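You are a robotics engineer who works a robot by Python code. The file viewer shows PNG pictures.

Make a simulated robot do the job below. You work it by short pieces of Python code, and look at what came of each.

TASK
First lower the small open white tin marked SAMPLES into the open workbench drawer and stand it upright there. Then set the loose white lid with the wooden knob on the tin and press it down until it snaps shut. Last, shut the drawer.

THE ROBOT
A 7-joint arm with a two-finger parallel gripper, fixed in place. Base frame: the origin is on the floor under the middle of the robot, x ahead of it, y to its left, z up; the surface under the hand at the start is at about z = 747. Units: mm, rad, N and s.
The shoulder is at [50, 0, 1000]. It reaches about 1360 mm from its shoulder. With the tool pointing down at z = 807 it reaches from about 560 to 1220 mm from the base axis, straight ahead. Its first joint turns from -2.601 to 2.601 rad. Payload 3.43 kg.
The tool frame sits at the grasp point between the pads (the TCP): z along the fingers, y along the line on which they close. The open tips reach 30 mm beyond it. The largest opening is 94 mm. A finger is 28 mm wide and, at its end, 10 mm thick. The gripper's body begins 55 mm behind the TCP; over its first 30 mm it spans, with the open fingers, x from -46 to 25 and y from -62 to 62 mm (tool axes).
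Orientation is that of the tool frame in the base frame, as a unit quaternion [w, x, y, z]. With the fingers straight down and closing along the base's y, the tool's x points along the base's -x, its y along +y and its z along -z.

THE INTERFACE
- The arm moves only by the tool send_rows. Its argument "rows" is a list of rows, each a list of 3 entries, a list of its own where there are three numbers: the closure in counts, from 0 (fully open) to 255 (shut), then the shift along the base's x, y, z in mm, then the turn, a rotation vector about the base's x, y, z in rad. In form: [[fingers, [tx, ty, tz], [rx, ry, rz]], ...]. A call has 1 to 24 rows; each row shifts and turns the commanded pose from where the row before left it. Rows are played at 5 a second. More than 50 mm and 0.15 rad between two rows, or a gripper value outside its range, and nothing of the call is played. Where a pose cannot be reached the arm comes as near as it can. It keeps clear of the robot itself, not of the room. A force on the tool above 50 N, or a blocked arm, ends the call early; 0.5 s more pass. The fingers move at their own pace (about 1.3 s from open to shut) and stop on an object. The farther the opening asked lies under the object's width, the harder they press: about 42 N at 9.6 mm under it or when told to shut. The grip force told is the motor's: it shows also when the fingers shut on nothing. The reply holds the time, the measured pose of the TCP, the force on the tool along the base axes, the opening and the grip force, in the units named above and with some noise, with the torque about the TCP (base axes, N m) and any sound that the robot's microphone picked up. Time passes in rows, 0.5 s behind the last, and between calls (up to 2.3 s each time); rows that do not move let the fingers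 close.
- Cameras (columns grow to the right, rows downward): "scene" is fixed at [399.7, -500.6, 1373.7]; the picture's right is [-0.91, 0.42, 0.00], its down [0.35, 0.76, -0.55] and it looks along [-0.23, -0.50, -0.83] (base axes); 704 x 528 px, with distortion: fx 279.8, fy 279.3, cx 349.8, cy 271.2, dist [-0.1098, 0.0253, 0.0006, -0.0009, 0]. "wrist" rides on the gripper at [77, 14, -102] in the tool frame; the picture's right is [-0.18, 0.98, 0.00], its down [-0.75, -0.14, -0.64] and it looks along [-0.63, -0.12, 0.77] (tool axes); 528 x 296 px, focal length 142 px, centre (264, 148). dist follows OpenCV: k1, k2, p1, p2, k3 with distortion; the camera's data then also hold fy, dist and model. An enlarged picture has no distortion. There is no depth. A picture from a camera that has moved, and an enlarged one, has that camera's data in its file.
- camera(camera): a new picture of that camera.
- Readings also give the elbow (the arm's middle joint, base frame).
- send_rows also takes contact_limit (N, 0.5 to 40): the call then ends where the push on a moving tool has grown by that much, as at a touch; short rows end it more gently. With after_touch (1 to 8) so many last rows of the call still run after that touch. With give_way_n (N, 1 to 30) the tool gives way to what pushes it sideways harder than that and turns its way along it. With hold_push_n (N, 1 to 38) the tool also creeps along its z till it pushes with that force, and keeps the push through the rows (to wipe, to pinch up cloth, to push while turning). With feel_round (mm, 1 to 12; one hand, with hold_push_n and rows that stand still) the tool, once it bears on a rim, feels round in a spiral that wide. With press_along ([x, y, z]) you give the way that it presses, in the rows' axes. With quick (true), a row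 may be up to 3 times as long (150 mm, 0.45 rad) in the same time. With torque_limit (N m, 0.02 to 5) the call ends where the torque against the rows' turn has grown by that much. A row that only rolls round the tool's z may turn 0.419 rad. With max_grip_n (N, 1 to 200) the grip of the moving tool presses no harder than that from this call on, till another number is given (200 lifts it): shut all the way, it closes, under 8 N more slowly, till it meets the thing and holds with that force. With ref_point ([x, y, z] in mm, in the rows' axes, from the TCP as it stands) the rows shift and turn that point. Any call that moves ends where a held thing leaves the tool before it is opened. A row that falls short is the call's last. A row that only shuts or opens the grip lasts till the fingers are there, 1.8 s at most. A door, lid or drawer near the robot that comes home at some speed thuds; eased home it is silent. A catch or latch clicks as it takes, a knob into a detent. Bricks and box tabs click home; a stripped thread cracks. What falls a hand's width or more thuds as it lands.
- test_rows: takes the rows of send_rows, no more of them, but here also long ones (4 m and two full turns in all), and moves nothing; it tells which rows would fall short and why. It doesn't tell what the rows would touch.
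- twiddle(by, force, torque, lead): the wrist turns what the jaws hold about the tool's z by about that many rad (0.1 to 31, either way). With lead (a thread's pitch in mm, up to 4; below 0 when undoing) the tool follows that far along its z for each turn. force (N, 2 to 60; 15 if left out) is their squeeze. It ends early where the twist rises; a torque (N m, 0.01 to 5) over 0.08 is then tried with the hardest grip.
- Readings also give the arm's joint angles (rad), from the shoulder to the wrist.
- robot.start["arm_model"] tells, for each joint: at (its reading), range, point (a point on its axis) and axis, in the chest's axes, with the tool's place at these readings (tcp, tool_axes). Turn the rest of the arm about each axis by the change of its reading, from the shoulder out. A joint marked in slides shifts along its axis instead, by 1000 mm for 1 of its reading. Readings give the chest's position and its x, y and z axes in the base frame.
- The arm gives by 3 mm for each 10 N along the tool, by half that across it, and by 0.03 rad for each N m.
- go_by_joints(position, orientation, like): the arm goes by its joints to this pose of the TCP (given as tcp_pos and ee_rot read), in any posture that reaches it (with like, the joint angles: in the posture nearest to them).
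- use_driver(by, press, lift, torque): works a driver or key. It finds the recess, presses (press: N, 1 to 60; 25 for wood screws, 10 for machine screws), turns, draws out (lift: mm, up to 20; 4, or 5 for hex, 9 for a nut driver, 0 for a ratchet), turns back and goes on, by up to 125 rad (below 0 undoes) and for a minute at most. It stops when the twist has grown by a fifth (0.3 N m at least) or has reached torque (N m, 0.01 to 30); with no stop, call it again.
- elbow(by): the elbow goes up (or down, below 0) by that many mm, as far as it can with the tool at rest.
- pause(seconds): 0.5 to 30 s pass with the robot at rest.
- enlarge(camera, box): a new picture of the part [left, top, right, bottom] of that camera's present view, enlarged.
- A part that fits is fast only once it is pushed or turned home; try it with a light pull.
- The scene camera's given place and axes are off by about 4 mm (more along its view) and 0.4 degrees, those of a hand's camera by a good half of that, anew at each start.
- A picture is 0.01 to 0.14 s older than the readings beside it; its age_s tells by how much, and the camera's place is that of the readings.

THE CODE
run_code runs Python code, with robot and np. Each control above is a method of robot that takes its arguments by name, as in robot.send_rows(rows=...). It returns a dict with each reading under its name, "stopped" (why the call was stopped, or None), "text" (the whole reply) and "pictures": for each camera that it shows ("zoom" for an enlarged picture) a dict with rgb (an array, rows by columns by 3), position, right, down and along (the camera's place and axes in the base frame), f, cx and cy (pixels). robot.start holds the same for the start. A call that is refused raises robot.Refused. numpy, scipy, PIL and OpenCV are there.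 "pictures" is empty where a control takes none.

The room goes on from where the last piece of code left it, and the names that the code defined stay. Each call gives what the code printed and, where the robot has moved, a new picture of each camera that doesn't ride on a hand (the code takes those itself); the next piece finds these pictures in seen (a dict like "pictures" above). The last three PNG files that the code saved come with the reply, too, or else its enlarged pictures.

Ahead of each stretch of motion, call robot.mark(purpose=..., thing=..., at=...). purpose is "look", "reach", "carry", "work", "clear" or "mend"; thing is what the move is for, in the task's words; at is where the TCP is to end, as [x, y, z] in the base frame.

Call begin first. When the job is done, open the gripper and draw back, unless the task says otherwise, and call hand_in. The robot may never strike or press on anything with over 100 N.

Request:
begin()

```text
The code runs in /workdir/runs/start0.
t: 0.0
tcp_pos: [171.3, -796.9, 1170.3]
ee_rot: [0.0, 0.0, 1.0, -0.001]
ft_force: [0.0, 1.0, 0.6]
moment: [0.03, 0.0, 0.0]
grip_width: 93.9
grip_force: 0.1
joint angles: [1.421, 2.0, 0.218, 0.169, 0.0, -2.0, -1.419]
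elbow: [156.8, -707.8, 1326.1]
chest position: [-0.5, 0.2, 1000.2]
chest axes: [[1.0, 0.0002, 0.0], [-0.0002, 1.0, 0.0], [0.0, 0.0, 1.0]]
at 0 s; pictures: scene
```

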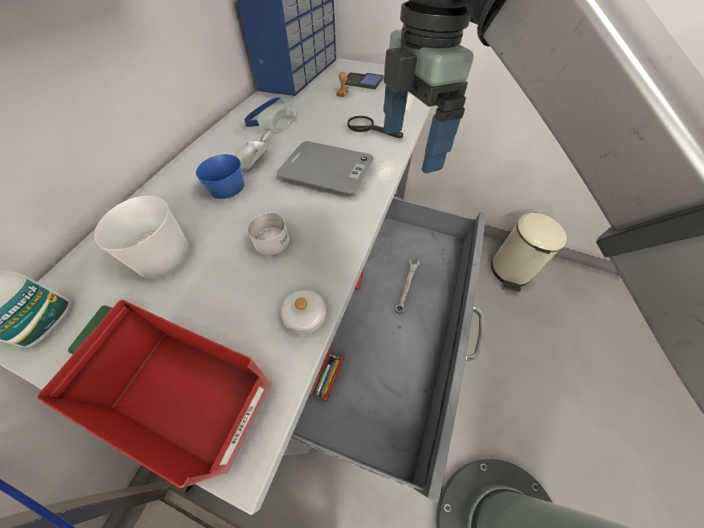

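```python
from PIL import Image
print({k:v for k,v in robot.start.items() if k not in('pictures',)})
sc=robot.start['pictures']['scene']
print({k:v for k,v in sc.items() if k!='rgb'})
w=robot.camera(camera='wrist')['pictures']['wrist']
print({k:v for k,v in w.items() if k!='rgb'})
Image.fromarray(w['rgb']).resize((1056,592),Image.LANCZOS).save('w0.png')
w0=w
z=robot.enlarge(camera='scene',box=[230,190,360,350])['pictures']['zoom']
print({k:v for k,v in z.items() if k!='rgb'},z['rgb'].shape)
Image.fromarray(z['rgb']).save('z0.png')
Image.fromarray(sc['rgb']).resize((1408,1056),Image.LANCZOS).save('s0.png')
```

```text
{'stopped': None, 'text': 't: 0.0\ntcp_pos: [171.3, -796.9, 1170.3]\nee_rot: [0.0, 0.0, 1.0, -0.001]\nft_force: [0.0, 1.0, 0.6]\nmoment: [0.03, 0.0, 0.0]\ngrip_width: 93.9\ngrip_force: 0.1\njoint angles: [1.421, 2.0, 0.218, 0.169, 0.0, -2.0, -1.419]\nelbow: [156.8, -707.8, 1326.1]\nchest position: [-0.5, 0.2, 1000.2]\nchest axes: [[1.0, 0.0002, 0.0], [-0.0002, 1.0, 0.0], [0.0, 0.0, 1.0]]', 't': 0.0, 'tcp_pos': [171.3, -796.9, 1170.3], 'ee_rot': [0.0, 0.0, 1.0, -0.001], 'ft_force': [0.0, 1.0, 0.6], 'moment': [0.03, 0.0, 0.0], 'grip_width': 93.9, 'grip_force': 0.1, 'joint angles': [1.421, 2.0, 0.218, 0.169, 0.0, -2.0, -1.419], 'elbow': [156.8, -707.8, 1326.1], 'chest position': [-0.5, 0.2, 1000.2], 'chest axes': [[1.0, 0.0002, 0.0], [-0.0002, 1.0, 0.0], [0.0, 0.0, 1.0]], 'arm_model': {'at': [1.42052, 2.0005, 0.21799, 0.16982, 0.00087, -1.99997, -1.41965], 'range': [[-2.56563, 2.56563], [0.66323, 2.40855], [0.0, 0.33161], [0.0, 0.33161], [-2.86234, 2.86234], [-2.00713, 2.00713], [-3.00197, 3.00197]], 'point': [[50.0, 0.0, -130.0], [50.0, 0.0, 0.0], [131.4, -537.4, 249.1], [157.3, -708.1, 328.2], [157.3, -708.1, 328.2], [170.9, -798.0, 369.9], [170.9, -798.0, 304.9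]], 'axis': [[0.0, 0.0, -1.0], [-0.9887, -0.1498, 0.0], [0.1362, -0.8988, 0.4166], [0.1362, -0.8988, 0.4166], [0.1362, -0.8988, 0.4166], [-0.9887, -0.1501, -0.0007], [0.0008, -0.0005, -1.0]], 'slides': [False, False, True, True, False, False, False], 'tcp': [171.1, -798.1, 169.9], 'tool_axes': [[-1.0, 0.0005, -0.0008], [0.0005, 1.0, -0.0005], [0.0008, -0.0005, -1.0]]}}
{'position': array([ 399.7, -500.6, 1373.7]), 'right': array([-0.9094,  0.4158,  0.    ]), 'down': array([ 0.3461,  0.7568, -0.5545]), 'along': array([-0.2306, -0.5043, -0.8322]), 'f': 279.8, 'cx': 349.8, 'cy': 271.2, 'fy': 279.3, 'dist': array([-0.1098,  0.0253,  0.0006, -0.0009,  0.    ]), 'model': 'radial', 'age_s': 0.046}
{'position': array([  94.3, -783.3, 1270.6]), 'right': array([ 0.1846,  0.9829, -0.0014]), 'down': array([ 0.7528, -0.1405,  0.6431]), 'along': array([ 0.6318, -0.1197, -0.7658]), 'f': 141.7, 'cx': 264.0, 'cy': 148.0, 'age_s': 0.016}
{'position': array([ 399.7, -500.6, 1373.7]), 'right': array([-0.9094,  0.4158,  0.    ]), 'down': array([ 0.3461,  0.7568, -0.5545]), 'along': array([-0.2306, -0.5043, -0.8322]), 'f': 890.5, 'cx': 531.6, 'cy': 266.5, 'age_s': 0.046} (525, 704, 3)
at 0 s; pictures: w0.png, z0.png, s0.png
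```

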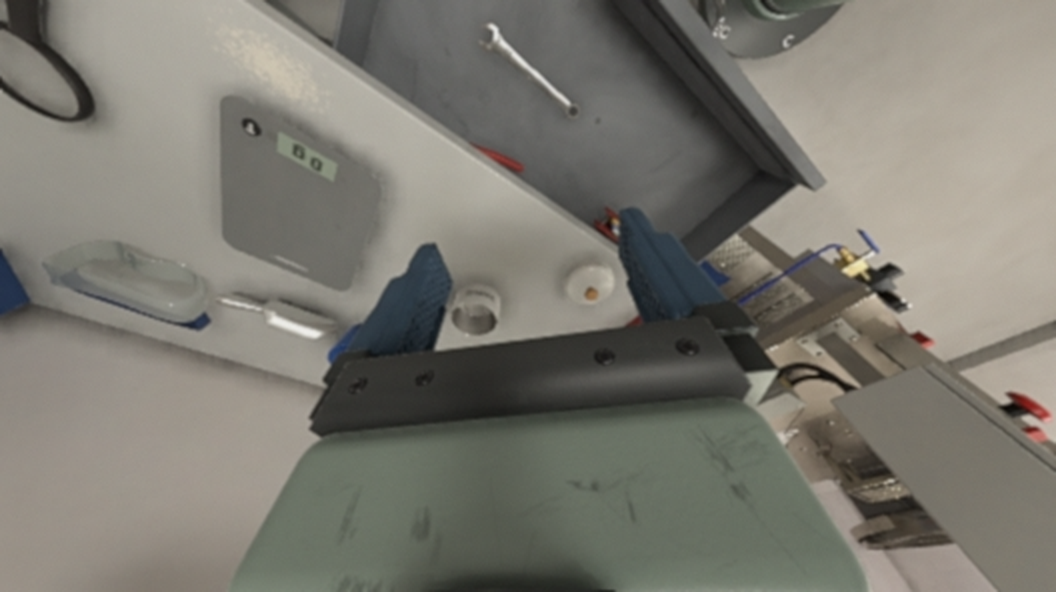

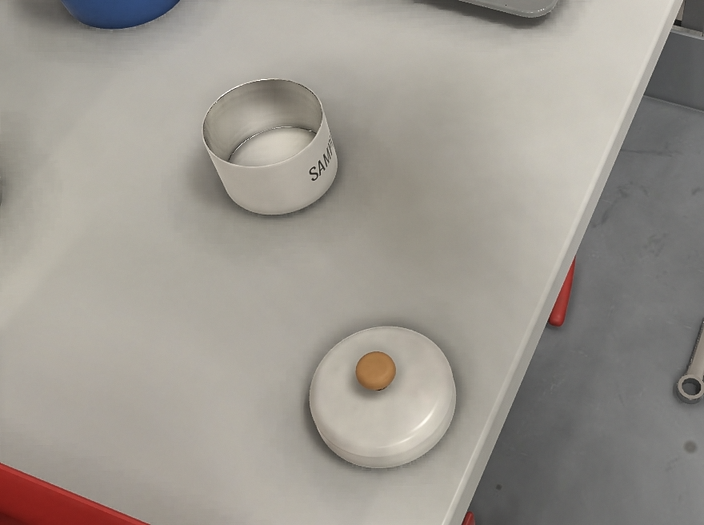

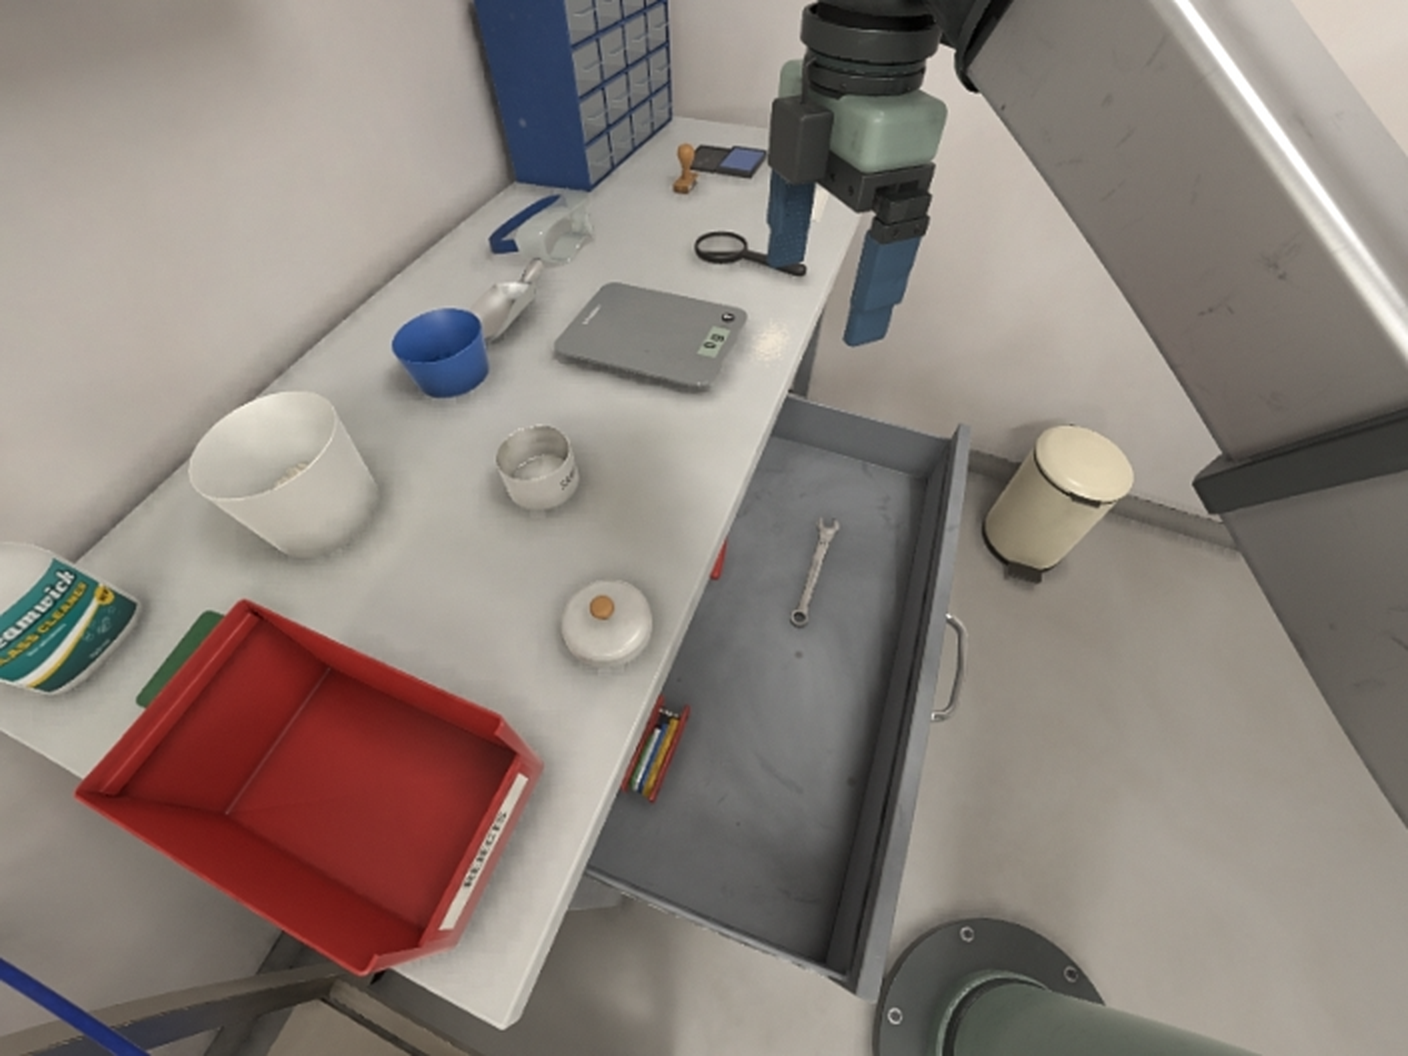

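```python
import cv2
from scipy.spatial.transform import Rotation as Rot
np.set_printoptions(precision=2,suppress=True)
def ray(c,u,v):
    if 'dist' in c:
        K=np.array([[c['f'],0,c['cx']],[0,c['fy'],c['cy']],[0,0,1]])
        x,y=cv2.undistortPointsIter(np.array([[[u,v]]],float),K,np.array(c['dist']),None,None,(3,100,1e-9))[0,0]
    else:
        x,y=(u-c['cx'])/c['f'],(v-c['cy'])/c['f']
    d=x*np.array(c['right'])+y*np.array(c['down'])+np.array(c['along'])
    return np.array(c['position'],float),d/np.linalg.norm(d)
def onz(c,u,v,z):
    o,d=ray(c,u,v); return o+d*(z-o[2])/d[2]
def proj(c,P):
    P=np.atleast_2d(P)-c['position']
    X=P@c['right'];Y=P@c['down'];Z=P@c['along']
    x=X/Z;y=Y/Z
    if 'dist' in c:
        k1,k2,p1,p2,k3=c['dist'];r2=x*x+y*y
        s=1+k1*r2+k2*r2**2+k3*r2**3
        x,y=x*s+2*p1*x*y+p2*(r2+2*x*x),y*s+p1*(r2+2*y*y)+2*p2*x*y
    return np.stack([c['f']*x+c['cx'],c.get('fy',c['f'])*y+c['cy']],-1)
def tri(*obs):
    A=np.zeros((3,3));b=np.zeros(3);rs=[ray(*o) for o in obs]
    for o,d in rs:
        M=np.eye(3)-np.outer(d,d);A+=M;b+=M@o
    p=np.linalg.solve(A,b)
    return p,[round(float(np.linalg.norm(np.cross(p-o,d))),1) for o,d in rs]
def zoom(cam,box,name=None):
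    z=robot.enlarge(camera=cam,box=[int(b) for b in box])['pictures']['zoom']
    if name: Image.fromarray(z['rgb']).save(name)
    return z
z0=z
print('knob',tri((z0,376,369),(w0,591/2,294/2)))
print('tin rim',tri((z0,263,123),(w0,474/2,318/2)))
print('ring',tri((sc,400,309),(w0,573/2,111/2)))
print('button',tri((sc,364,158.5),(w0,251/2,127/2)))
zt=zoom('scene',[228,203,310,265],'a.png')
zl=zoom('scene',[262,280,344,342],'b.png')
zw=zoom('wrist',[215,120,320,180],'c.png')
for q in (zt,zl,zw): print({k:v for k,v in q.items() if k!='rgb'},q['rgb'].shape)
```

```text
knob (array([ 384.15, -739.94,  935.94]), [0.0, 0.0])
tin rim (array([ 391.94, -928.73,  947.79]), [2.2, 2.2])
ring (array([ 165.56, -725.14,  756.35]), [3.5, 3.5])
button (array([   95.35, -1074.64,   936.08]), [0.8, 0.8])
{'position': array([ 399.7, -500.6, 1373.7]), 'right': array([-0.91,  0.42,  0.  ]), 'down': array([ 0.35,  0.76, -0.55]), 'along': array([-0.23, -0.5 , -0.83]), 'f': 2296.2, 'cx': 1028.5, 'cy': 576.1, 'age_s': 0.046} (525, 704, 3)
{'position': array([ 399.7, -500.6, 1373.7]), 'right': array([-0.91,  0.42,  0.  ]), 'down': array([ 0.35,  0.76, -0.55]), 'along': array([-0.23, -0.5 , -0.83]), 'f': 2320.3, 'cx': 746.1, 'cy': -73.3, 'age_s': 0.046} (525, 704, 3)
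{'position': array([  94.3, -783.3, 1270.6]), 'right': array([ 0.18,  0.98, -0.  ]), 'down': array([ 0.75, -0.14,  0.64]), 'along': array([ 0.63, -0.12, -0.77]), 'f': 699.2, 'cx': 246.7, 'cy': 138.1, 'age_s': 0.016} (296, 528, 3)
at 0 s; pictures: a.png, b.png, c.png
```

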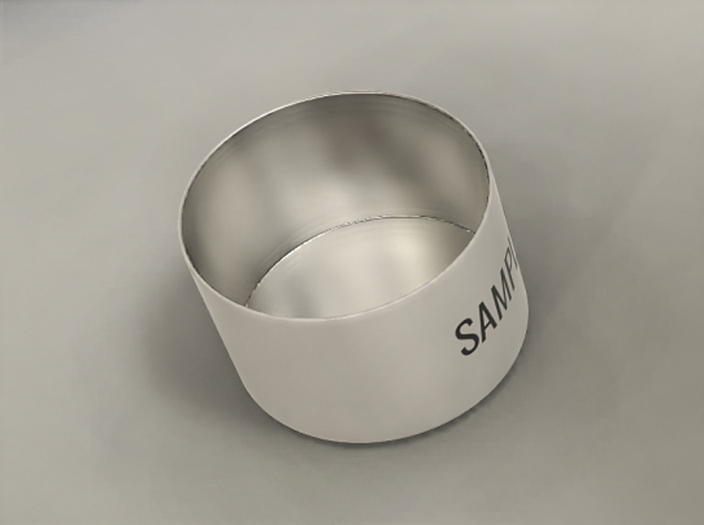

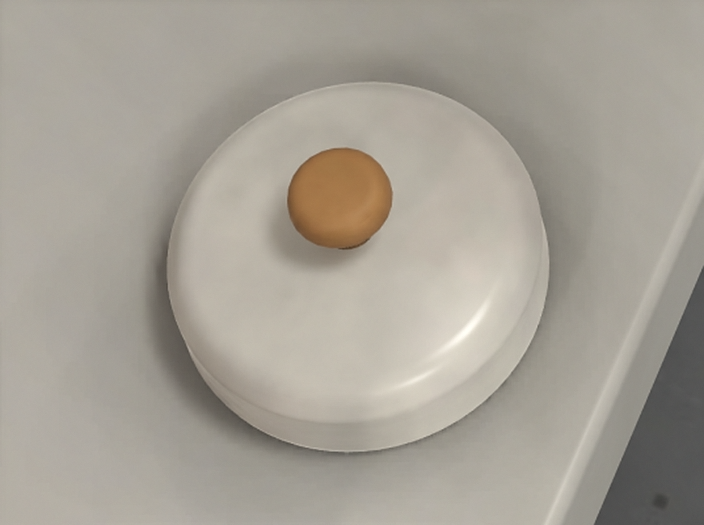

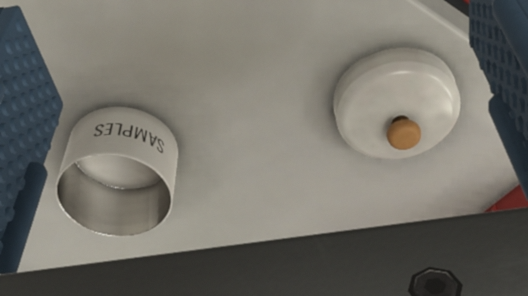

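```python
from scipy.optimize import least_squares
def circ(c,r,n=360):
    t=np.linspace(0,2*np.pi,n,endpoint=False)
    return np.stack([c[0]+r*np.cos(t),c[1]+r*np.sin(t),np.full(n,c[2])],-1)
def cres(cam,pts,c,r):
    return np.array([np.linalg.norm(onz(cam,u,v,c[2])[:2]-c[:2])-r for u,v in pts])
def overlay(cam,curves,name,scale=2,pts=()):
    im=cv2.resize(cam['rgb'],None,fx=scale,fy=scale,interpolation=cv2.INTER_CUBIC).copy()
    cols=[(255,0,0),(0,200,0),(0,0,255),(255,0,255),(0,200,200),(255,160,0)]
    for i,cv in enumerate(curves):
        for p in proj(cam,cv):
            q=(p+0.5)*scale-0.5
            if abs(q).max()<1e4: cv2.circle(im,(int(round(q[0])),int(round(q[1]))),1,cols[i%6],-1)
    Image.fromarray(im).save(name)
rim_s=[(179,225),(195,168),(240,126),(300,99),(360,91),(420,100),(470,131),(493,180),(480,232),(440,278),(380,310),(315,321),(250,311),(200,278)]
rim_w=[(56,190),(64,212),(90,231),(120,237),(150,231),(172,204),(163,177),(135,158),(100,153),(72,163)]
base_s=[(250,395),(290,428),(355,443),(420,432),(480,402),(515,362)]
base_w=[(80,118),(115,105),(150,113),(172,133)]
def f(p):
    c=p[:3];r=p[3]
    return np.r_[cres(zt,rim_s,c,r),cres(zw,rim_w,c,r),cres(zt,base_s,np.array([c[0],c[1],p[4]]),r),cres(zw,base_w,np.array([c[0],c[1],p[4]]),r)]
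s=least_squares(f,[392,-928,948,40,900]);print(s.x,s.fun)
tin=s.x
lb_s=[(192,365),(230,412),(290,444),(350,452),(430,434),(500,385),(540,320),(549,265)]
lb_w=[(334,90),(350,62),(400,46),(435,54),(455,77)]
def f(p):
    return np.r_[cres(zl,lb_s,p[:3],p[3]),cres(zw,lb_w,p[:3],p[3])]
s=least_squares(f,[384,-740,900,42]);print(s.x,s.fun)
print(tri((zl,340,198),(zw,404,134)))
for zz in (895,900,905):
    s=least_squares(lambda p:cres(zl,lb_s,np.r_[p[:2],zz],p[2]),[384,-740,42]);print(zz,s.x)
za=zoom('scene',[280,180,520,360],'a.png')
zb=zoom('scene',[270,330,520,520],'b.png')
zc=zoom('wrist',[140,0,430,160])
Image.fromarray(zc['rgb']).resize((1056,592),Image.LANCZOS).save('c.png')
```

```text
[ 391.51 -927.68  951.8    38.03  903.7 ] [ 1.27  2.41  2.17  1.79  1.1   0.58 -0.12 -0.57 -1.21 -1.13 -0.7  -0.43
  0.02  0.52 -2.6  -3.01 -2.46 -1.68 -0.68  0.56  1.33  1.65  1.2  -0.8
  0.84  0.29 -0.24 -1.09 -0.8  -0.82 -0.38  1.03  1.25  0.72]
[ 385.02 -739.24  898.36   41.32] [ 0.01 -0.02  0.05  0.12  0.16  0.31  0.44  0.41 -0.72  1.21 -0.9  -0.75
 -0.32]
(array([ 384.64, -738.86,  936.37]), [0.1, 0.1])
895 [ 384.67 -740.98   41.85]
900 [ 384.83 -738.47   41.42]
905 [ 384.99 -735.96   40.98]
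at 0 s; pictures: a.png, b.png, c.png
```

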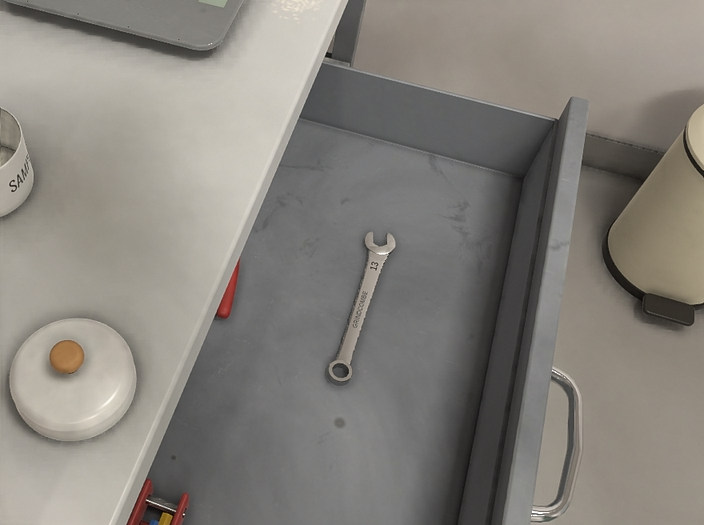

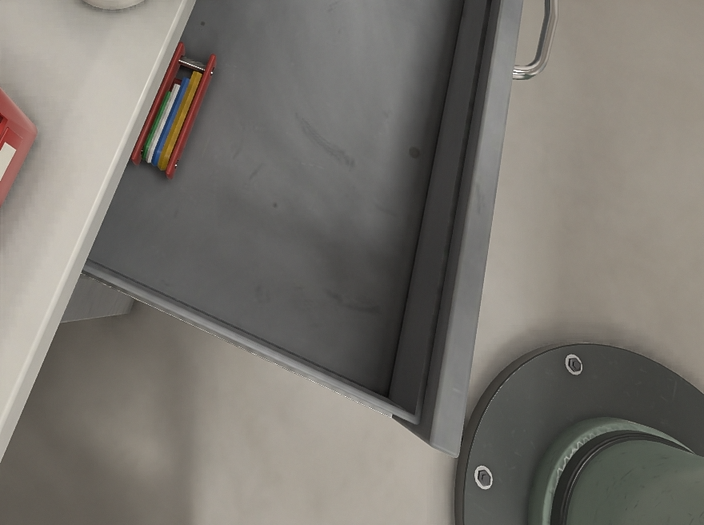

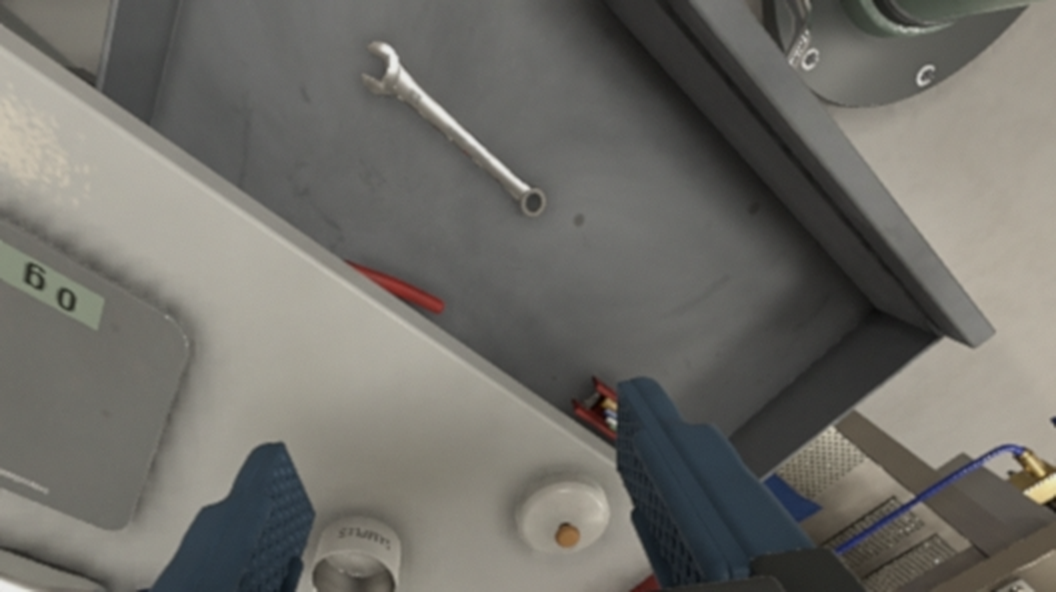

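```python
print('ring',tri((za,339,371),(zc,533/2,202/2)))
print('spot',tri((za,339.5,423),(zc,578.5/2,220/2)))
print('spot2',tri((zb,414.5,152),(zc,753/2,208/2)))
print('floor corner near',tri((zb,388,397),(zc,875/2,310/2)))
print('front top outer near',tri((zb,458,458),(zc,995/2,331/2)))
print('front top inner near',tri((zb,432,447),(zc,974/2,347/2)))
print('side top near',tri((zb,419,419),(zc,940/2,336/2)))
for n,c,u,v,zz in [('edge',za,345,0,899),('edge',za,115,524,899),('edge',zb,0,440,899),('edge',zb,182,0,899),('edgeW',zc,0,24,899),('edgeW',zc,300,228,899),
  ('floor far front',za,522,176,747),('floor far',za,301,119,747),('floor near front',zb,388,397,747),('floor front',zb,463,0,747),
  ('wrench ring',za,339,371,749),('wrench jaw',za,380,240,749),('pliers',za,222,318,752),('box',zb,215,57,760),('box',zb,172,178,760)]:
    print(n,onz(c,u,v,zz))
for zz in (830,845,860):
    print(zz,[onz(*a,zz) for a in [(za,572,97),(za,588,100),(zb,432,447),(zb,458,458),(za,556,120),(za,325,63),(zb,419,419),(zb,85,268)]])
def topmap(cam,zz,x0,x1,y0,y1,res=1.0):
    xs=np.arange(x0,x1,res);ys=np.arange(y1,y0,-res)
    X,Y=np.meshgrid(xs,ys)
    p=proj(cam,np.stack([X.ravel(),Y.ravel(),np.full(X.size,zz)],-1)).astype(np.float32)
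    im=cv2.remap(cam['rgb'],p[:,0].reshape(X.shape),p[:,1].reshape(X.shape),cv2.INTER_CUBIC)
    for x in range(int(np.ceil(x0/100))*100,x1,100):
        cv2.line(im,(int((x-x0)/res),0),(int((x-x0)/res),im.shape[0]),(255,255,0),1);cv2.putText(im,str(x),(int((x-x0)/res)+2,12),0,0.4,(255,0,0))
    for y in range(int(np.ceil(y0/100))*100,y1,100):
        cv2.line(im,(0,int((y1-y)/res)),(im.shape[1],int((y1-y)/res)),(255,255,0),1);cv2.putText(im,str(y),(2,int((y1-y)/res)-2),0,0.4,(255,0,0))
    return im
Image.fromarray(topmap(sc,747,-250,650,-1200,-200)).save('a.png')
Image.fromarray(topmap(sc,899,-150,750,-1300,-300)).save('b.png')
```

```text
ring (array([ 166.1 , -726.1 ,  755.16]), [2.6, 2.6])
spot (array([ 187.62, -686.76,  746.1 ]), [3.2, 3.2])
spot2 (array([ 207.06, -535.9 ,  741.37]), [3.8, 3.8])
floor corner near (array([ 318.37, -402.05,  739.89]), [4.1, 4.1])
front top outer near (array([ 309.3 , -376.86,  844.74]), [3.4, 3.4])
front top inner near (array([ 320.46, -387.37,  844.41]), [3.4, 3.4])
side top near (array([ 317.13, -397.47,  820.44]), [4.2, 4.2])
edge [   15.51 -1010.54   899.  ]
edge [ 393.76 -639.92  899.  ]
edge [ 536.63 -496.07  899.  ]
edge [ 352.03 -686.32  899.  ]
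edgeW [   27.87 -1011.75   899.  ]
edgeW [ 335.21 -704.    899.  ]
floor far front [-129.79 -844.07  747.  ]
floor far [   42.96 -1014.37   747.  ]
floor near front [ 316.4 -400.2  747. ]
floor front [  85.05 -630.7   747.  ]
wrench ring [ 162.02 -726.35  749.  ]
wrench jaw [  52.29 -834.17  749.  ]
pliers [ 234.39 -817.35  752.  ]
box [ 331.53 -677.09  760.  ]
box [ 405.38 -599.44  760.  ]
830 [array([-168.54, -861.04,  830.  ]), array([-180.18, -851.13,  830.  ]), array([ 315.73, -381.71,  830.  ]), array([ 304.19, -370.84,  830.  ]), array([-133.82, -842.43,  830.  ]), array([   29.76, -1005.73,   830.  ]), array([ 315.56, -396.23,  830.  ]), array([ 480.8 , -560.47,  830.  ])]
845 [array([-152.86, -851.1 ,  845.  ]), array([-164.18, -841.46,  845.  ]), array([ 318.05, -384.99,  845.  ]), array([ 306.83, -374.42,  845.  ]), array([-119.1, -833. ,  845. ]), array([  39.96, -991.79,  845.  ]), array([ 317.89, -399.11,  845.  ]), array([ 478.56, -558.82,  845.  ])]
860 [array([-137.19, -841.15,  860.  ]), array([-148.18, -831.79,  860.  ]), array([ 320.36, -388.27,  860.  ]), array([ 309.46, -378.  ,  860.  ]), array([-104.38, -823.57,  860.  ]), array([  50.17, -977.85,  860.  ]), array([ 320.21, -401.99,  860.  ]), array([ 476.33, -557.17,  860.  ])]
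at 0 s; pictures: a.png, b.png
```

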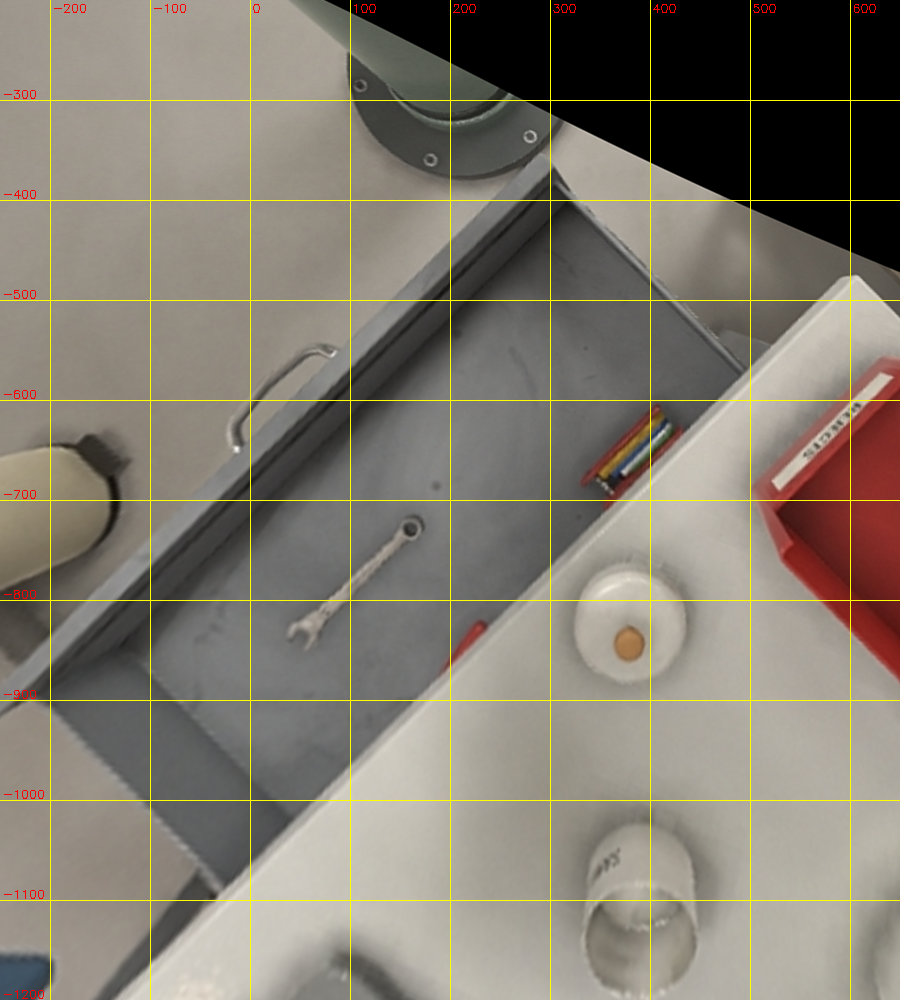

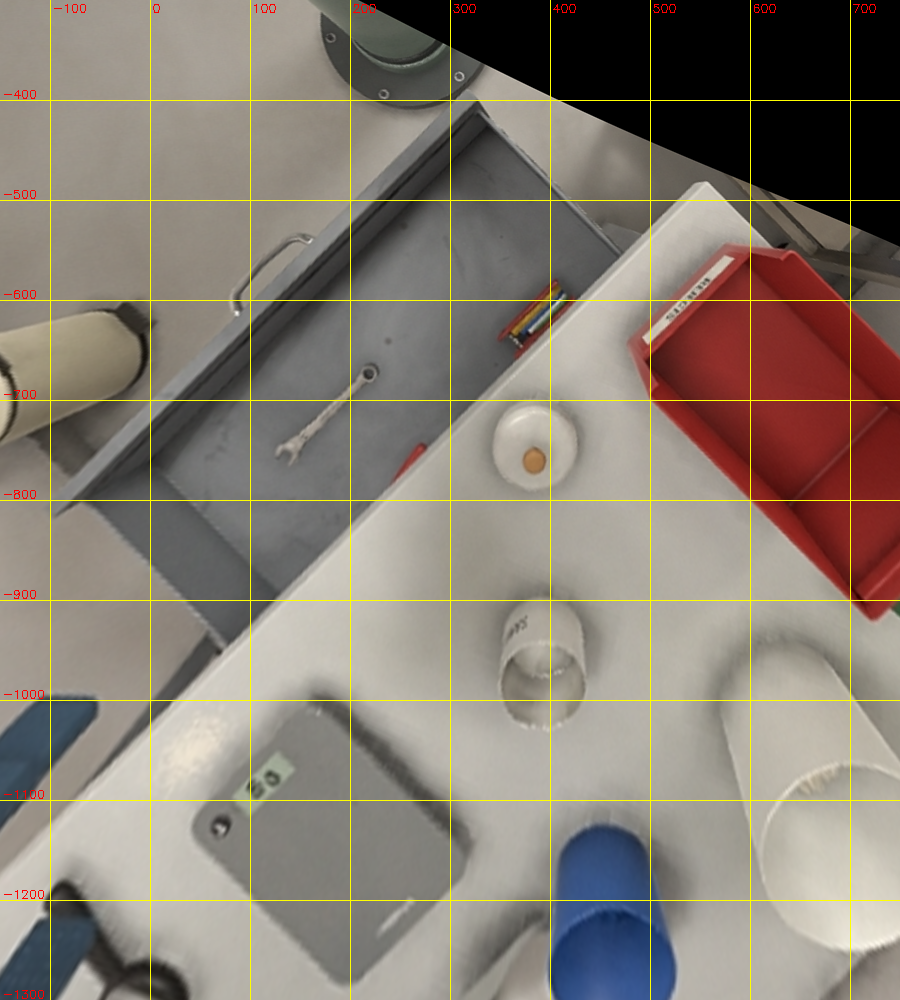

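```python
th=np.radians(44.85)
E=np.array([np.cos(th),np.sin(th),0]);N=np.array([np.sin(th),-np.cos(th),0]);Z=np.array([0,0,1.])
def ab(p): p=np.asarray(p);return np.array([p@E,p@N,p[2]])
def AB(a,b,z): return a*E+b*N+z*Z
def q2R(q): return Rot.from_quat([q[1],q[2],q[3],q[0]])
RG=Rot.from_matrix(np.stack([-N,E,-Z],1))
last=robot.start
def pose(): return np.array(last['tcp_pos'],float),q2R(last['ee_rot'])
def plan(way,R1=None,g=0,step=38,p0=None,R0=None,blend=40,n=None,rot_span=(0,1),rstep=0.125):
    pp,RR=pose()
    p0=pp if p0 is None else np.array(p0,float);R0=RR if R0 is None else R0
    R1=R0 if R1 is None else R1
    W=[p0]+[np.array(w,float) for w in way]
    pts=[W[0]]
    for i in range(1,len(W)-1):
        d0=W[i-1]-W[i];d1=W[i+1]-W[i];l0=np.linalg.norm(d0);l1=np.linalg.norm(d1)
        a=W[i]+d0/l0*min(blend,l0*0.5);b=W[i]+d1/l1*min(blend,l1*0.5)
        for t in np.linspace(0,1,20): pts.append((1-t)**2*a+2*t*(1-t)*W[i]+t*t*b)
    pts.append(W[-1]);pts=np.array(pts)
    s=np.r_[0,np.cumsum(np.linalg.norm(np.diff(pts,axis=0),axis=1)+1e-9)]
    rv=(R1*R0.inv()).as_rotvec()
    if n is None: n=int(max(2,np.ceil(s[-1]*1.5/step),np.ceil(np.linalg.norm(rv)*1.5/rstep/(rot_span[1]-rot_span[0]))))
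    t=np.linspace(0,1,n+1);u=3*t**2-2*t**3
    P=np.stack([np.interp(u*s[-1],s,pts[:,k]) for k in range(3)],1)
    tr=np.clip((t-rot_span[0])/(rot_span[1]-rot_span[0]),0,1);ur=3*tr**2-2*tr**3
    return [[int(g(t[i+1]) if callable(g) else g),[round(float(x),3) for x in P[i+1]-P[i]],[round(float(x),5) for x in rv*(ur[i+1]-ur[i])]] for i in range(n)]
def send(rows,**k):
    global last
    last=robot.send_rows(rows=rows,**k);print(last['text']);return last
rows=plan([[391,-928,1025]],RG,0)
print(len(rows));print(robot.test_rows(rows=rows)['text'])
p0,R0=pose()
W=[p0,[391,-928,1025],[391,-928,938],[391,-928,1020],AB(-270,615,1000),AB(-270,615,785),AB(-270,615,1000),[385,-739,1000],[385,-739,948]]
W=np.array(W,float)
tr=[[0,list(W[i+1]-W[i]),list((RG*R0.inv()).as_rotvec()) if i==0 else [0,0,0]] for i in range(len(W)-1)]
print(robot.test_rows(rows=tr)['text'])
zh=zoom('scene',[440,290,510,375],'a.png')
zh2=zoom('wrist',[320,0,400,45],'b.png')
```

```text
12
every row is in reach
every row is in reach
at 0 s; pictures: scene, a.png, b.png
```

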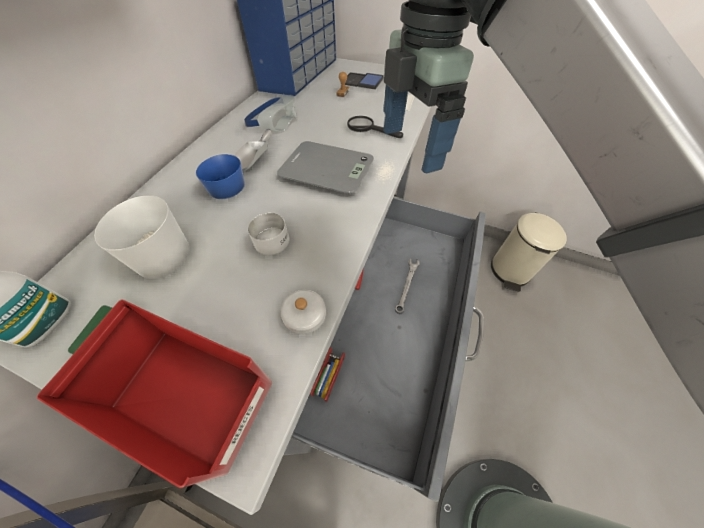

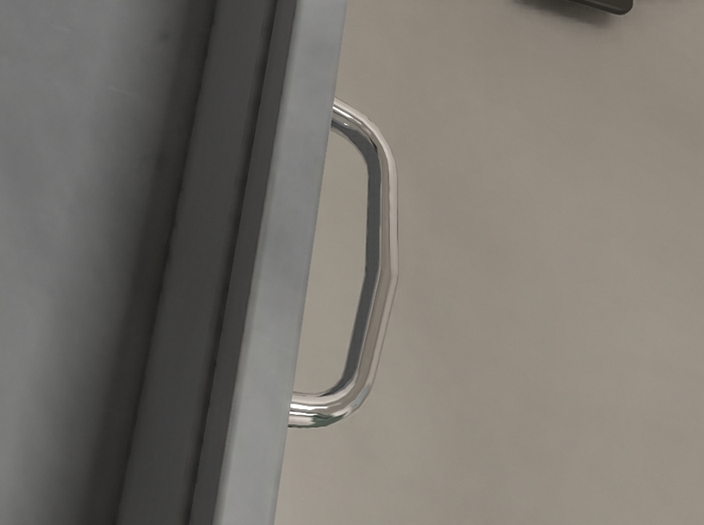

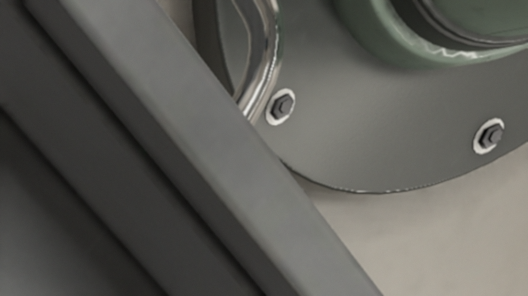

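```python
zf=zoom('scene',[365,150,445,230],'a.png')
zn=zoom('scene',[255,405,345,480],'b.png')
zg=zoom('scene',[360,20,500,180],'c.png')
print('handle near bend',(lambda r:(r,ab(r[0])))(tri((zh,350,399),(zh2,266,66))))
for zz in (780,790,800):
    print(zz,[ab(onz(zh,u,v,zz)) for u,v in [(333,113),(380,160),(382,270),(350,399),(290,410),(399,272),(365,268)]])
    print(zz,[ab(onz(zh2,u,v,zz)) for u,v in [(245,112),(266,66),(250,0)]])
```

```text
handle near bend ((array([  97.53, -547.34,  803.2 ]), [7.4, 7.4]), array([-316.87,  456.82,  803.2 ]))
780 [array([-442.95,  460.43,  780.  ]), array([-428.54,  440.68,  780.  ]), array([-382.28,  435.41,  780.  ]), array([-328.04,  441.4 ,  780.  ]), array([-316.36,  461.27,  780.  ]), array([-383.73,  429.29,  780.  ]), array([-380.82,  441.53,  780.  ])]
780 [array([-304.15,  468.79,  780.  ]), array([-309.3 ,  456.82,  780.  ]), array([-330.2 ,  450.14,  780.  ])]
790 [array([-436.66,  463.4 ,  790.  ]), array([-422.49,  443.99,  790.  ]), array([-377.01,  438.8 ,  790.  ]), array([-323.69,  444.69,  790.  ]), array([-312.2 ,  464.23,  790.  ]), array([-378.44,  432.79,  790.  ]), array([-375.58,  444.82,  790.  ])]
790 [array([-307.85,  471.91,  790.  ]), array([-312.9 ,  460.19,  790.  ]), array([-333.37,  453.64,  790.  ])]
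800 [array([-430.37,  466.37,  800.  ]), array([-416.45,  447.29,  800.  ]), array([-371.75,  442.19,  800.  ]), array([-319.34,  447.98,  800.  ]), array([-308.05,  467.18,  800.  ]), array([-373.15,  436.28,  800.  ]), array([-370.34,  448.11,  800.  ])]
800 [array([-311.55,  475.03,  800.  ]), array([-316.49,  463.55,  800.  ]), array([-336.54,  457.13,  800.  ])]
at 0 s; pictures: a.png, b.png, c.png
```

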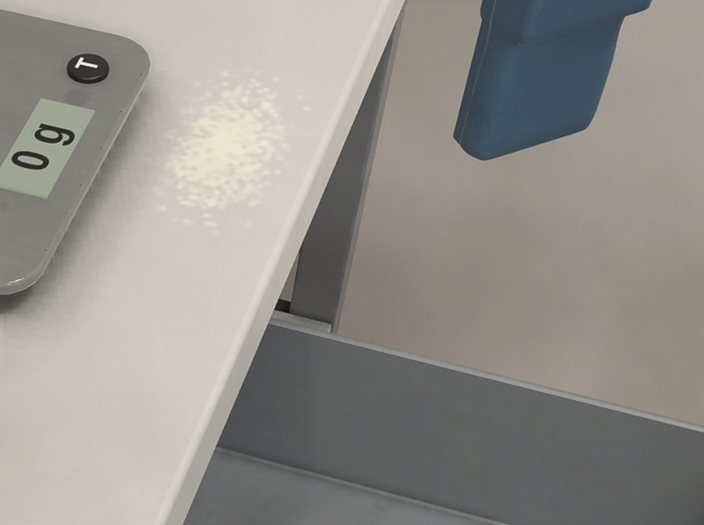

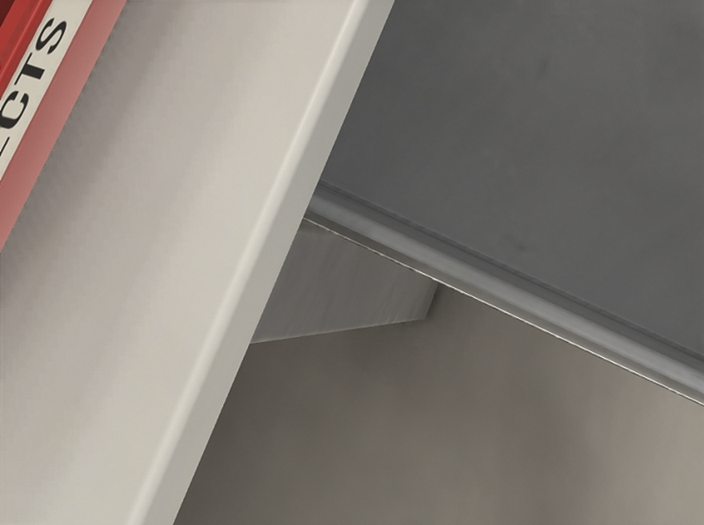

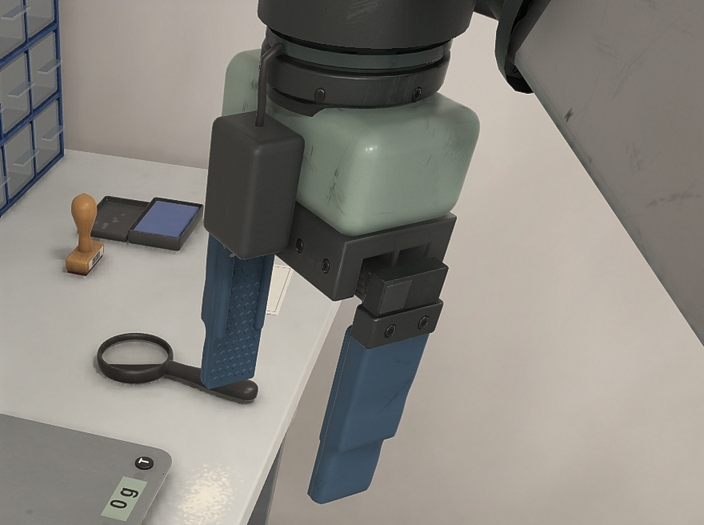

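```python
zw_f0=zoom('wrist',[150,80,390,215])
robot.mark(purpose='reach',thing='white tin marked SAMPLES',at=[391,-928,938])
rows=plan([[391,-928,1050],[391,-928,1003]],RG,0,rot_span=(0,0.9))
send(rows)
w1=robot.camera(camera='wrist')['pictures']['wrist']
Image.fromarray(w1['rgb']).resize((1056,592),Image.LANCZOS).save('a.png')
c=proj(w1,[391,-928,930])[0];print(c)
z1=zoom('wrist',[c[0]-80,c[1]-45,c[0]+80,c[1]+45])
overlay(z1,[],'b.png')
```

```text
t: 3.0
tcp_pos: [391.6, -929.3, 1001.8]
ee_rot: [-0.001, 0.382, 0.924, 0.001]
ft_force: [-0.5, -0.6, 0.8]
moment: [0.02, 0.0, 0.02]
grip_width: 93.9
grip_force: 0.1
joint angles: [1.22, 1.772, 0.278, 0.234, 0.002, -1.775, -0.433]
elbow: [357.4, -839.1, 1179.4]
joints allow a turn about the tool's z of: [3.316, -2.443]
chest position: [-0.5, 0.2, 1000.2]
chest axes: [[1.0, 0.0, 0.0], [0.0, 1.0, 0.0], [0.0, 0.0, 1.0]]
[263.17 107.35]
at 3 s; pictures: scene, a.png, b.png
```

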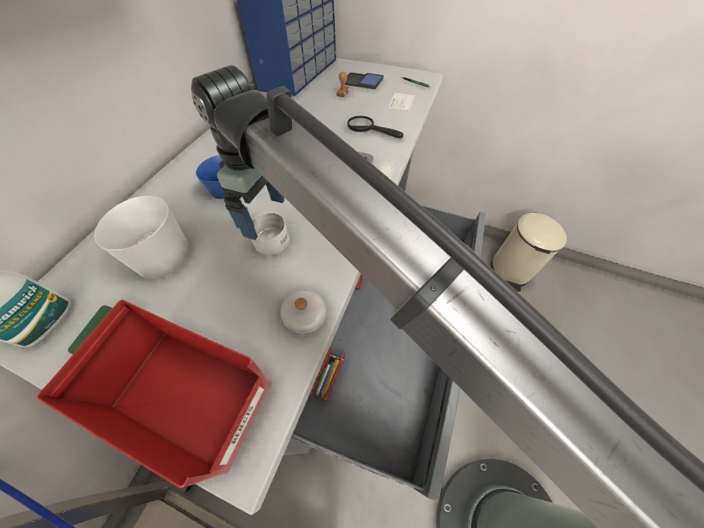

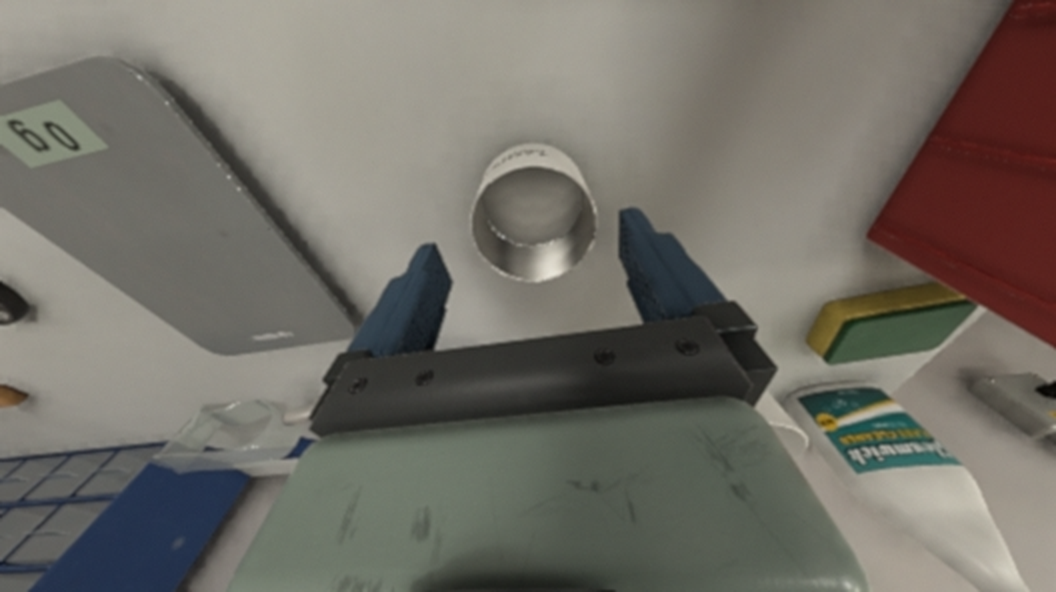

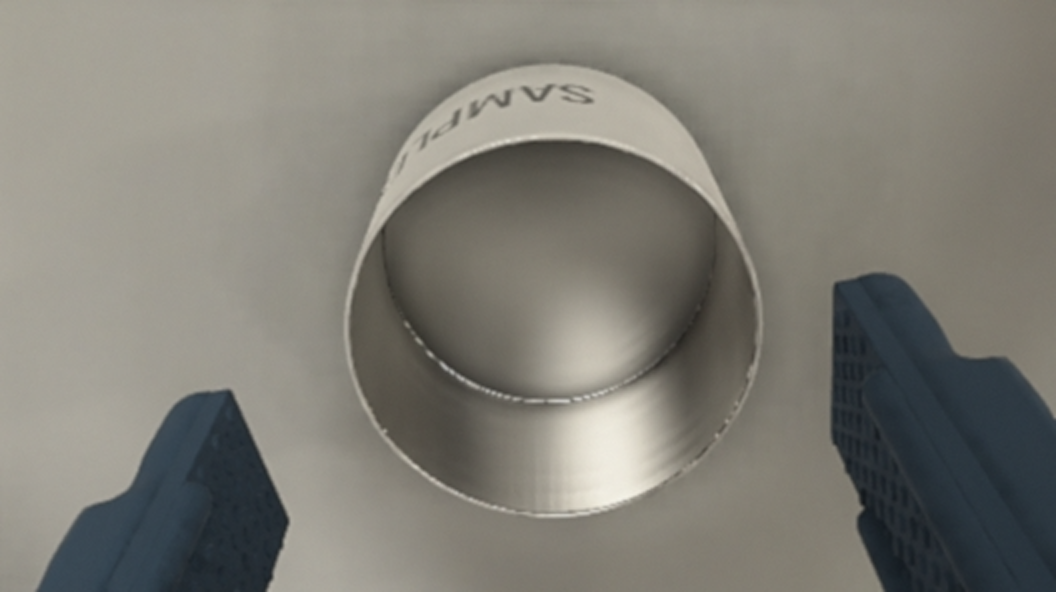

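```python
rim1=np.array([(344,325),(358,255),(400,196),(470,150),(550,134),(630,146),(700,186),(748,250),(764,320),(748,400),(700,464),(630,505),(550,519),(470,503),(400,458),(358,392)])/2
base1=np.array([(450,97),(500,71),(550,64),(600,71),(650,98)])/2
infl1=np.array([(405,322),(445,368),(500,396),(550,402),(600,394),(660,360),(700,312)])/2
def f(p,ws=0):
    c=p[:3];r=p[3];cb=np.array([c[0],c[1],p[4]])
    return np.r_[cres(z1,rim1,c,r)*3,cres(z1,base1,cb,r)*3,cres(zw,rim_w,c,r),cres(zw,base_w,cb,r),ws*cres(zt,rim_s,c,r),ws*cres(zt,base_s,cb,r)]
for ws in (0,1):
    s=least_squares(f,[392,-928,948,40,900],args=(ws,));print(s.x,s.fun)
for zz in (946,948,950,952,954):
    s=least_squares(lambda p:cres(z1,rim1,np.r_[p[:2],zz],p[2]),[391,-928,40]);s2=least_squares(lambda p:cres(zt,rim_s,np.r_[p[:2],zz],p[2]),[391,-928,40]);s3=least_squares(lambda p:cres(zw,rim_w,np.r_[p[:2],zz],p[2]),[391,-928,40]);print(zz,s.x,s2.x,s3.x)
def totool(P,r=None):
    r=last if r is None else r
    return q2R(r['ee_rot']).inv().apply(np.asarray(P)-np.array(r['tcp_pos']))
def camtool(c,r=None):
    r=last if r is None else r
    Ri=q2R(r['ee_rot']).inv();d=dict(c)
    d['position']=totool(c['position'],r)
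    for k in('right','down','along'): d[k]=Ri.apply(c[k])
    return d
ct=camtool(z1);print({k:v for k,v in ct.items() if k!='rgb'})
for u,v in [(231,390),(289,520),(835,283),(833,440)]:
    print(onz(ct,u/2,v/2,30))
r1=last
```

```text
[ 397.35 -929.12  944.29   38.51  895.97] [ 0.52  1.26  0.55  0.22 -0.36 -0.33 -0.08  0.17  0.33  0.94  0.73 -0.
 -0.11 -0.66 -0.32 -0.85 -0.01  0.48 -0.03 -0.18 -1.64 -0.86 -0.53  0.07
  0.18  0.   -0.51 -0.46 -0.02  0.28 -0.64  0.42  0.7   0.17 -0.61 -0.
  0.    0.    0.    0.    0.    0.    0.    0.   -0.   -0.   -0.   -0.
 -0.   -0.   -0.   -0.   -0.   -0.    0.  ]
[ 394.73 -926.79  951.13   36.97  902.59] [-1.83 -0.8  -0.97 -0.6  -0.45  0.24  1.06  1.71  2.01  2.44  1.74  0.26
 -0.75 -2.15 -2.46 -3.23 -2.29 -1.51 -1.53 -1.01 -1.53  0.72 -1.04 -2.37
 -2.89 -2.4  -0.17  2.28  4.17  4.8   3.2   3.47  4.3   3.21  1.18 -0.29
  2.32  3.58  4.61  4.97  5.15  4.55  3.44  1.56  0.08 -1.06 -2.01 -2.34
 -1.88 -1.52 -2.32 -2.24 -1.84  0.14  1.63]
946 [ 396.84 -928.36   38.14] [ 392.24 -934.93   38.96] [ 395.9  -928.23   38.07]
948 [ 396.22 -927.54   37.65] [ 392.27 -932.9    38.78] [ 394.04 -927.34   37.84]
950 [ 395.61 -926.73   37.16] [ 392.31 -930.87   38.59] [ 392.18 -926.45   37.6 ]
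952 [ 394.99 -925.91   36.67] [ 392.34 -928.84   38.41] [ 390.32 -925.55   37.37]
954 [ 394.37 -925.1    36.19] [ 392.38 -926.81   38.23] [ 388.47 -924.66   37.13]
{'position': array([  76.54,   15.56, -100.58]), 'right': array([-0.19,  0.98, -0.  ]), 'down': array([-0.75, -0.14, -0.64]), 'along': array([-0.63, -0.12,  0.77]), 'f': 466.1, 'cx': 267.3, 'cy': 282.8, 'age_s': 0.04}
[ 13.25 -45.05  30.  ]
[-12.95 -45.13  30.  ]
[13.4  48.37 30.  ]
[-13.99  48.52  30.  ]
at 3 s; pictures: none, as the robot has not moved
```

```python
for i in range(6):
    r=robot.camera(camera='wrist')
    c=r['pictures']['wrist'];print([k for k in r if k not in('pictures',)] if i==0 else '',r.get('tcp_pos'),c['position'],[round(x,4) for x in c['along']])
print(r['text'])
print(z1['position'],w1['position'])
zt1=zoom('scene',[205,160,325,260],'a.png')
```

```text
['stopped', 'text', 'taken'] None [ 348.5 -864.5 1102.6] [np.float64(0.363), np.float64(-0.5286), np.float64(-0.7674)]
 None [ 348.5 -864.5 1102.6] [np.float64(0.363), np.float64(-0.5286), np.float64(-0.7674)]
 None [ 348.5 -864.5 1102.6] [np.float64(0.363), np.float64(-0.5286), np.float64(-0.7674)]
 None [ 348.5 -864.5 1102.6] [np.float64(0.363), np.float64(-0.5286), np.float64(-0.7674)]
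 None [ 348.5 -864.5 1102.6] [np.float64(0.363), np.float64(-0.5286), np.float64(-0.7674)]
 None [ 348.5 -864.5 1102.6] [np.float64(0.363), np.float64(-0.5286), np.float64(-0.7674)]
taken
[ 348.5 -864.5 1102.6] [ 348.5 -864.5 1102.6]
at 3 s; pictures: a.png
```

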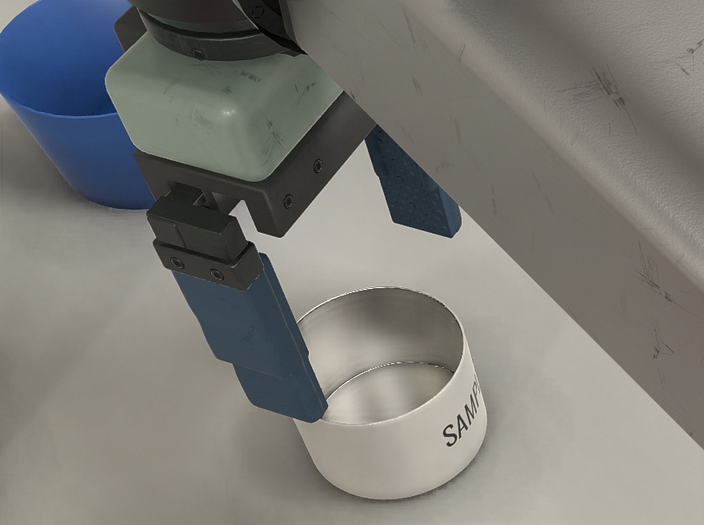

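```python
log=[(robot.start,w0),(r1,w1)]
cmd=np.array([391,-928,1003.])
def go(way,R1=None,g=0,extra=(),kw={},**k):
    global cmd,cmdR
    rows=plan(way,R1 if R1 is not None else cmdR,g,p0=cmd,R0=cmdR,**k)+list(extra)
    r=send(rows,**kw)
    if r['stopped']: cmd=np.array(r['tcp_pos'],float)
    else:
        cmd=np.array(way[-1],float)+sum((np.array(e[1],float) for e in extra),np.zeros(3))
    if R1 is not None: cmdR=R1
    return r
cmdR=RG
tx,ty=391+4.7,-928-1.2
go([[tx,ty,982],[tx,ty,938]],g=0,step=16,blend=15)
w2=robot.camera(camera='wrist')['pictures']['wrist'];log.append((last,w2));r2=last
z2=zoom('wrist',[170,90,380,208])
overlay(z2,[circ([397.35,-929.12,944.29],38.5,90)],'a.png')
```

```text
t: 4.7
tcp_pos: [395.8, -930.3, 937.3]
ee_rot: [-0.001, 0.382, 0.924, 0.001]
ft_force: [-0.1, -0.3, 0.4]
moment: [0.0, -0.02, 0.03]
grip_width: 93.9
grip_force: 0.0
joint angles: [1.215, 1.709, 0.274, 0.23, 0.002, -1.712, -0.429]
elbow: [362.8, -836.6, 1124.1]
joints allow a turn about the tool's z of: [3.316, -2.443]
chest position: [-0.5, 0.2, 1000.2]
chest axes: [[1.0, 0.0, 0.0], [0.0, 1.0, 0.0], [0.0, 0.0, 1.0]]
at 5 s; pictures: scene, a.png
```

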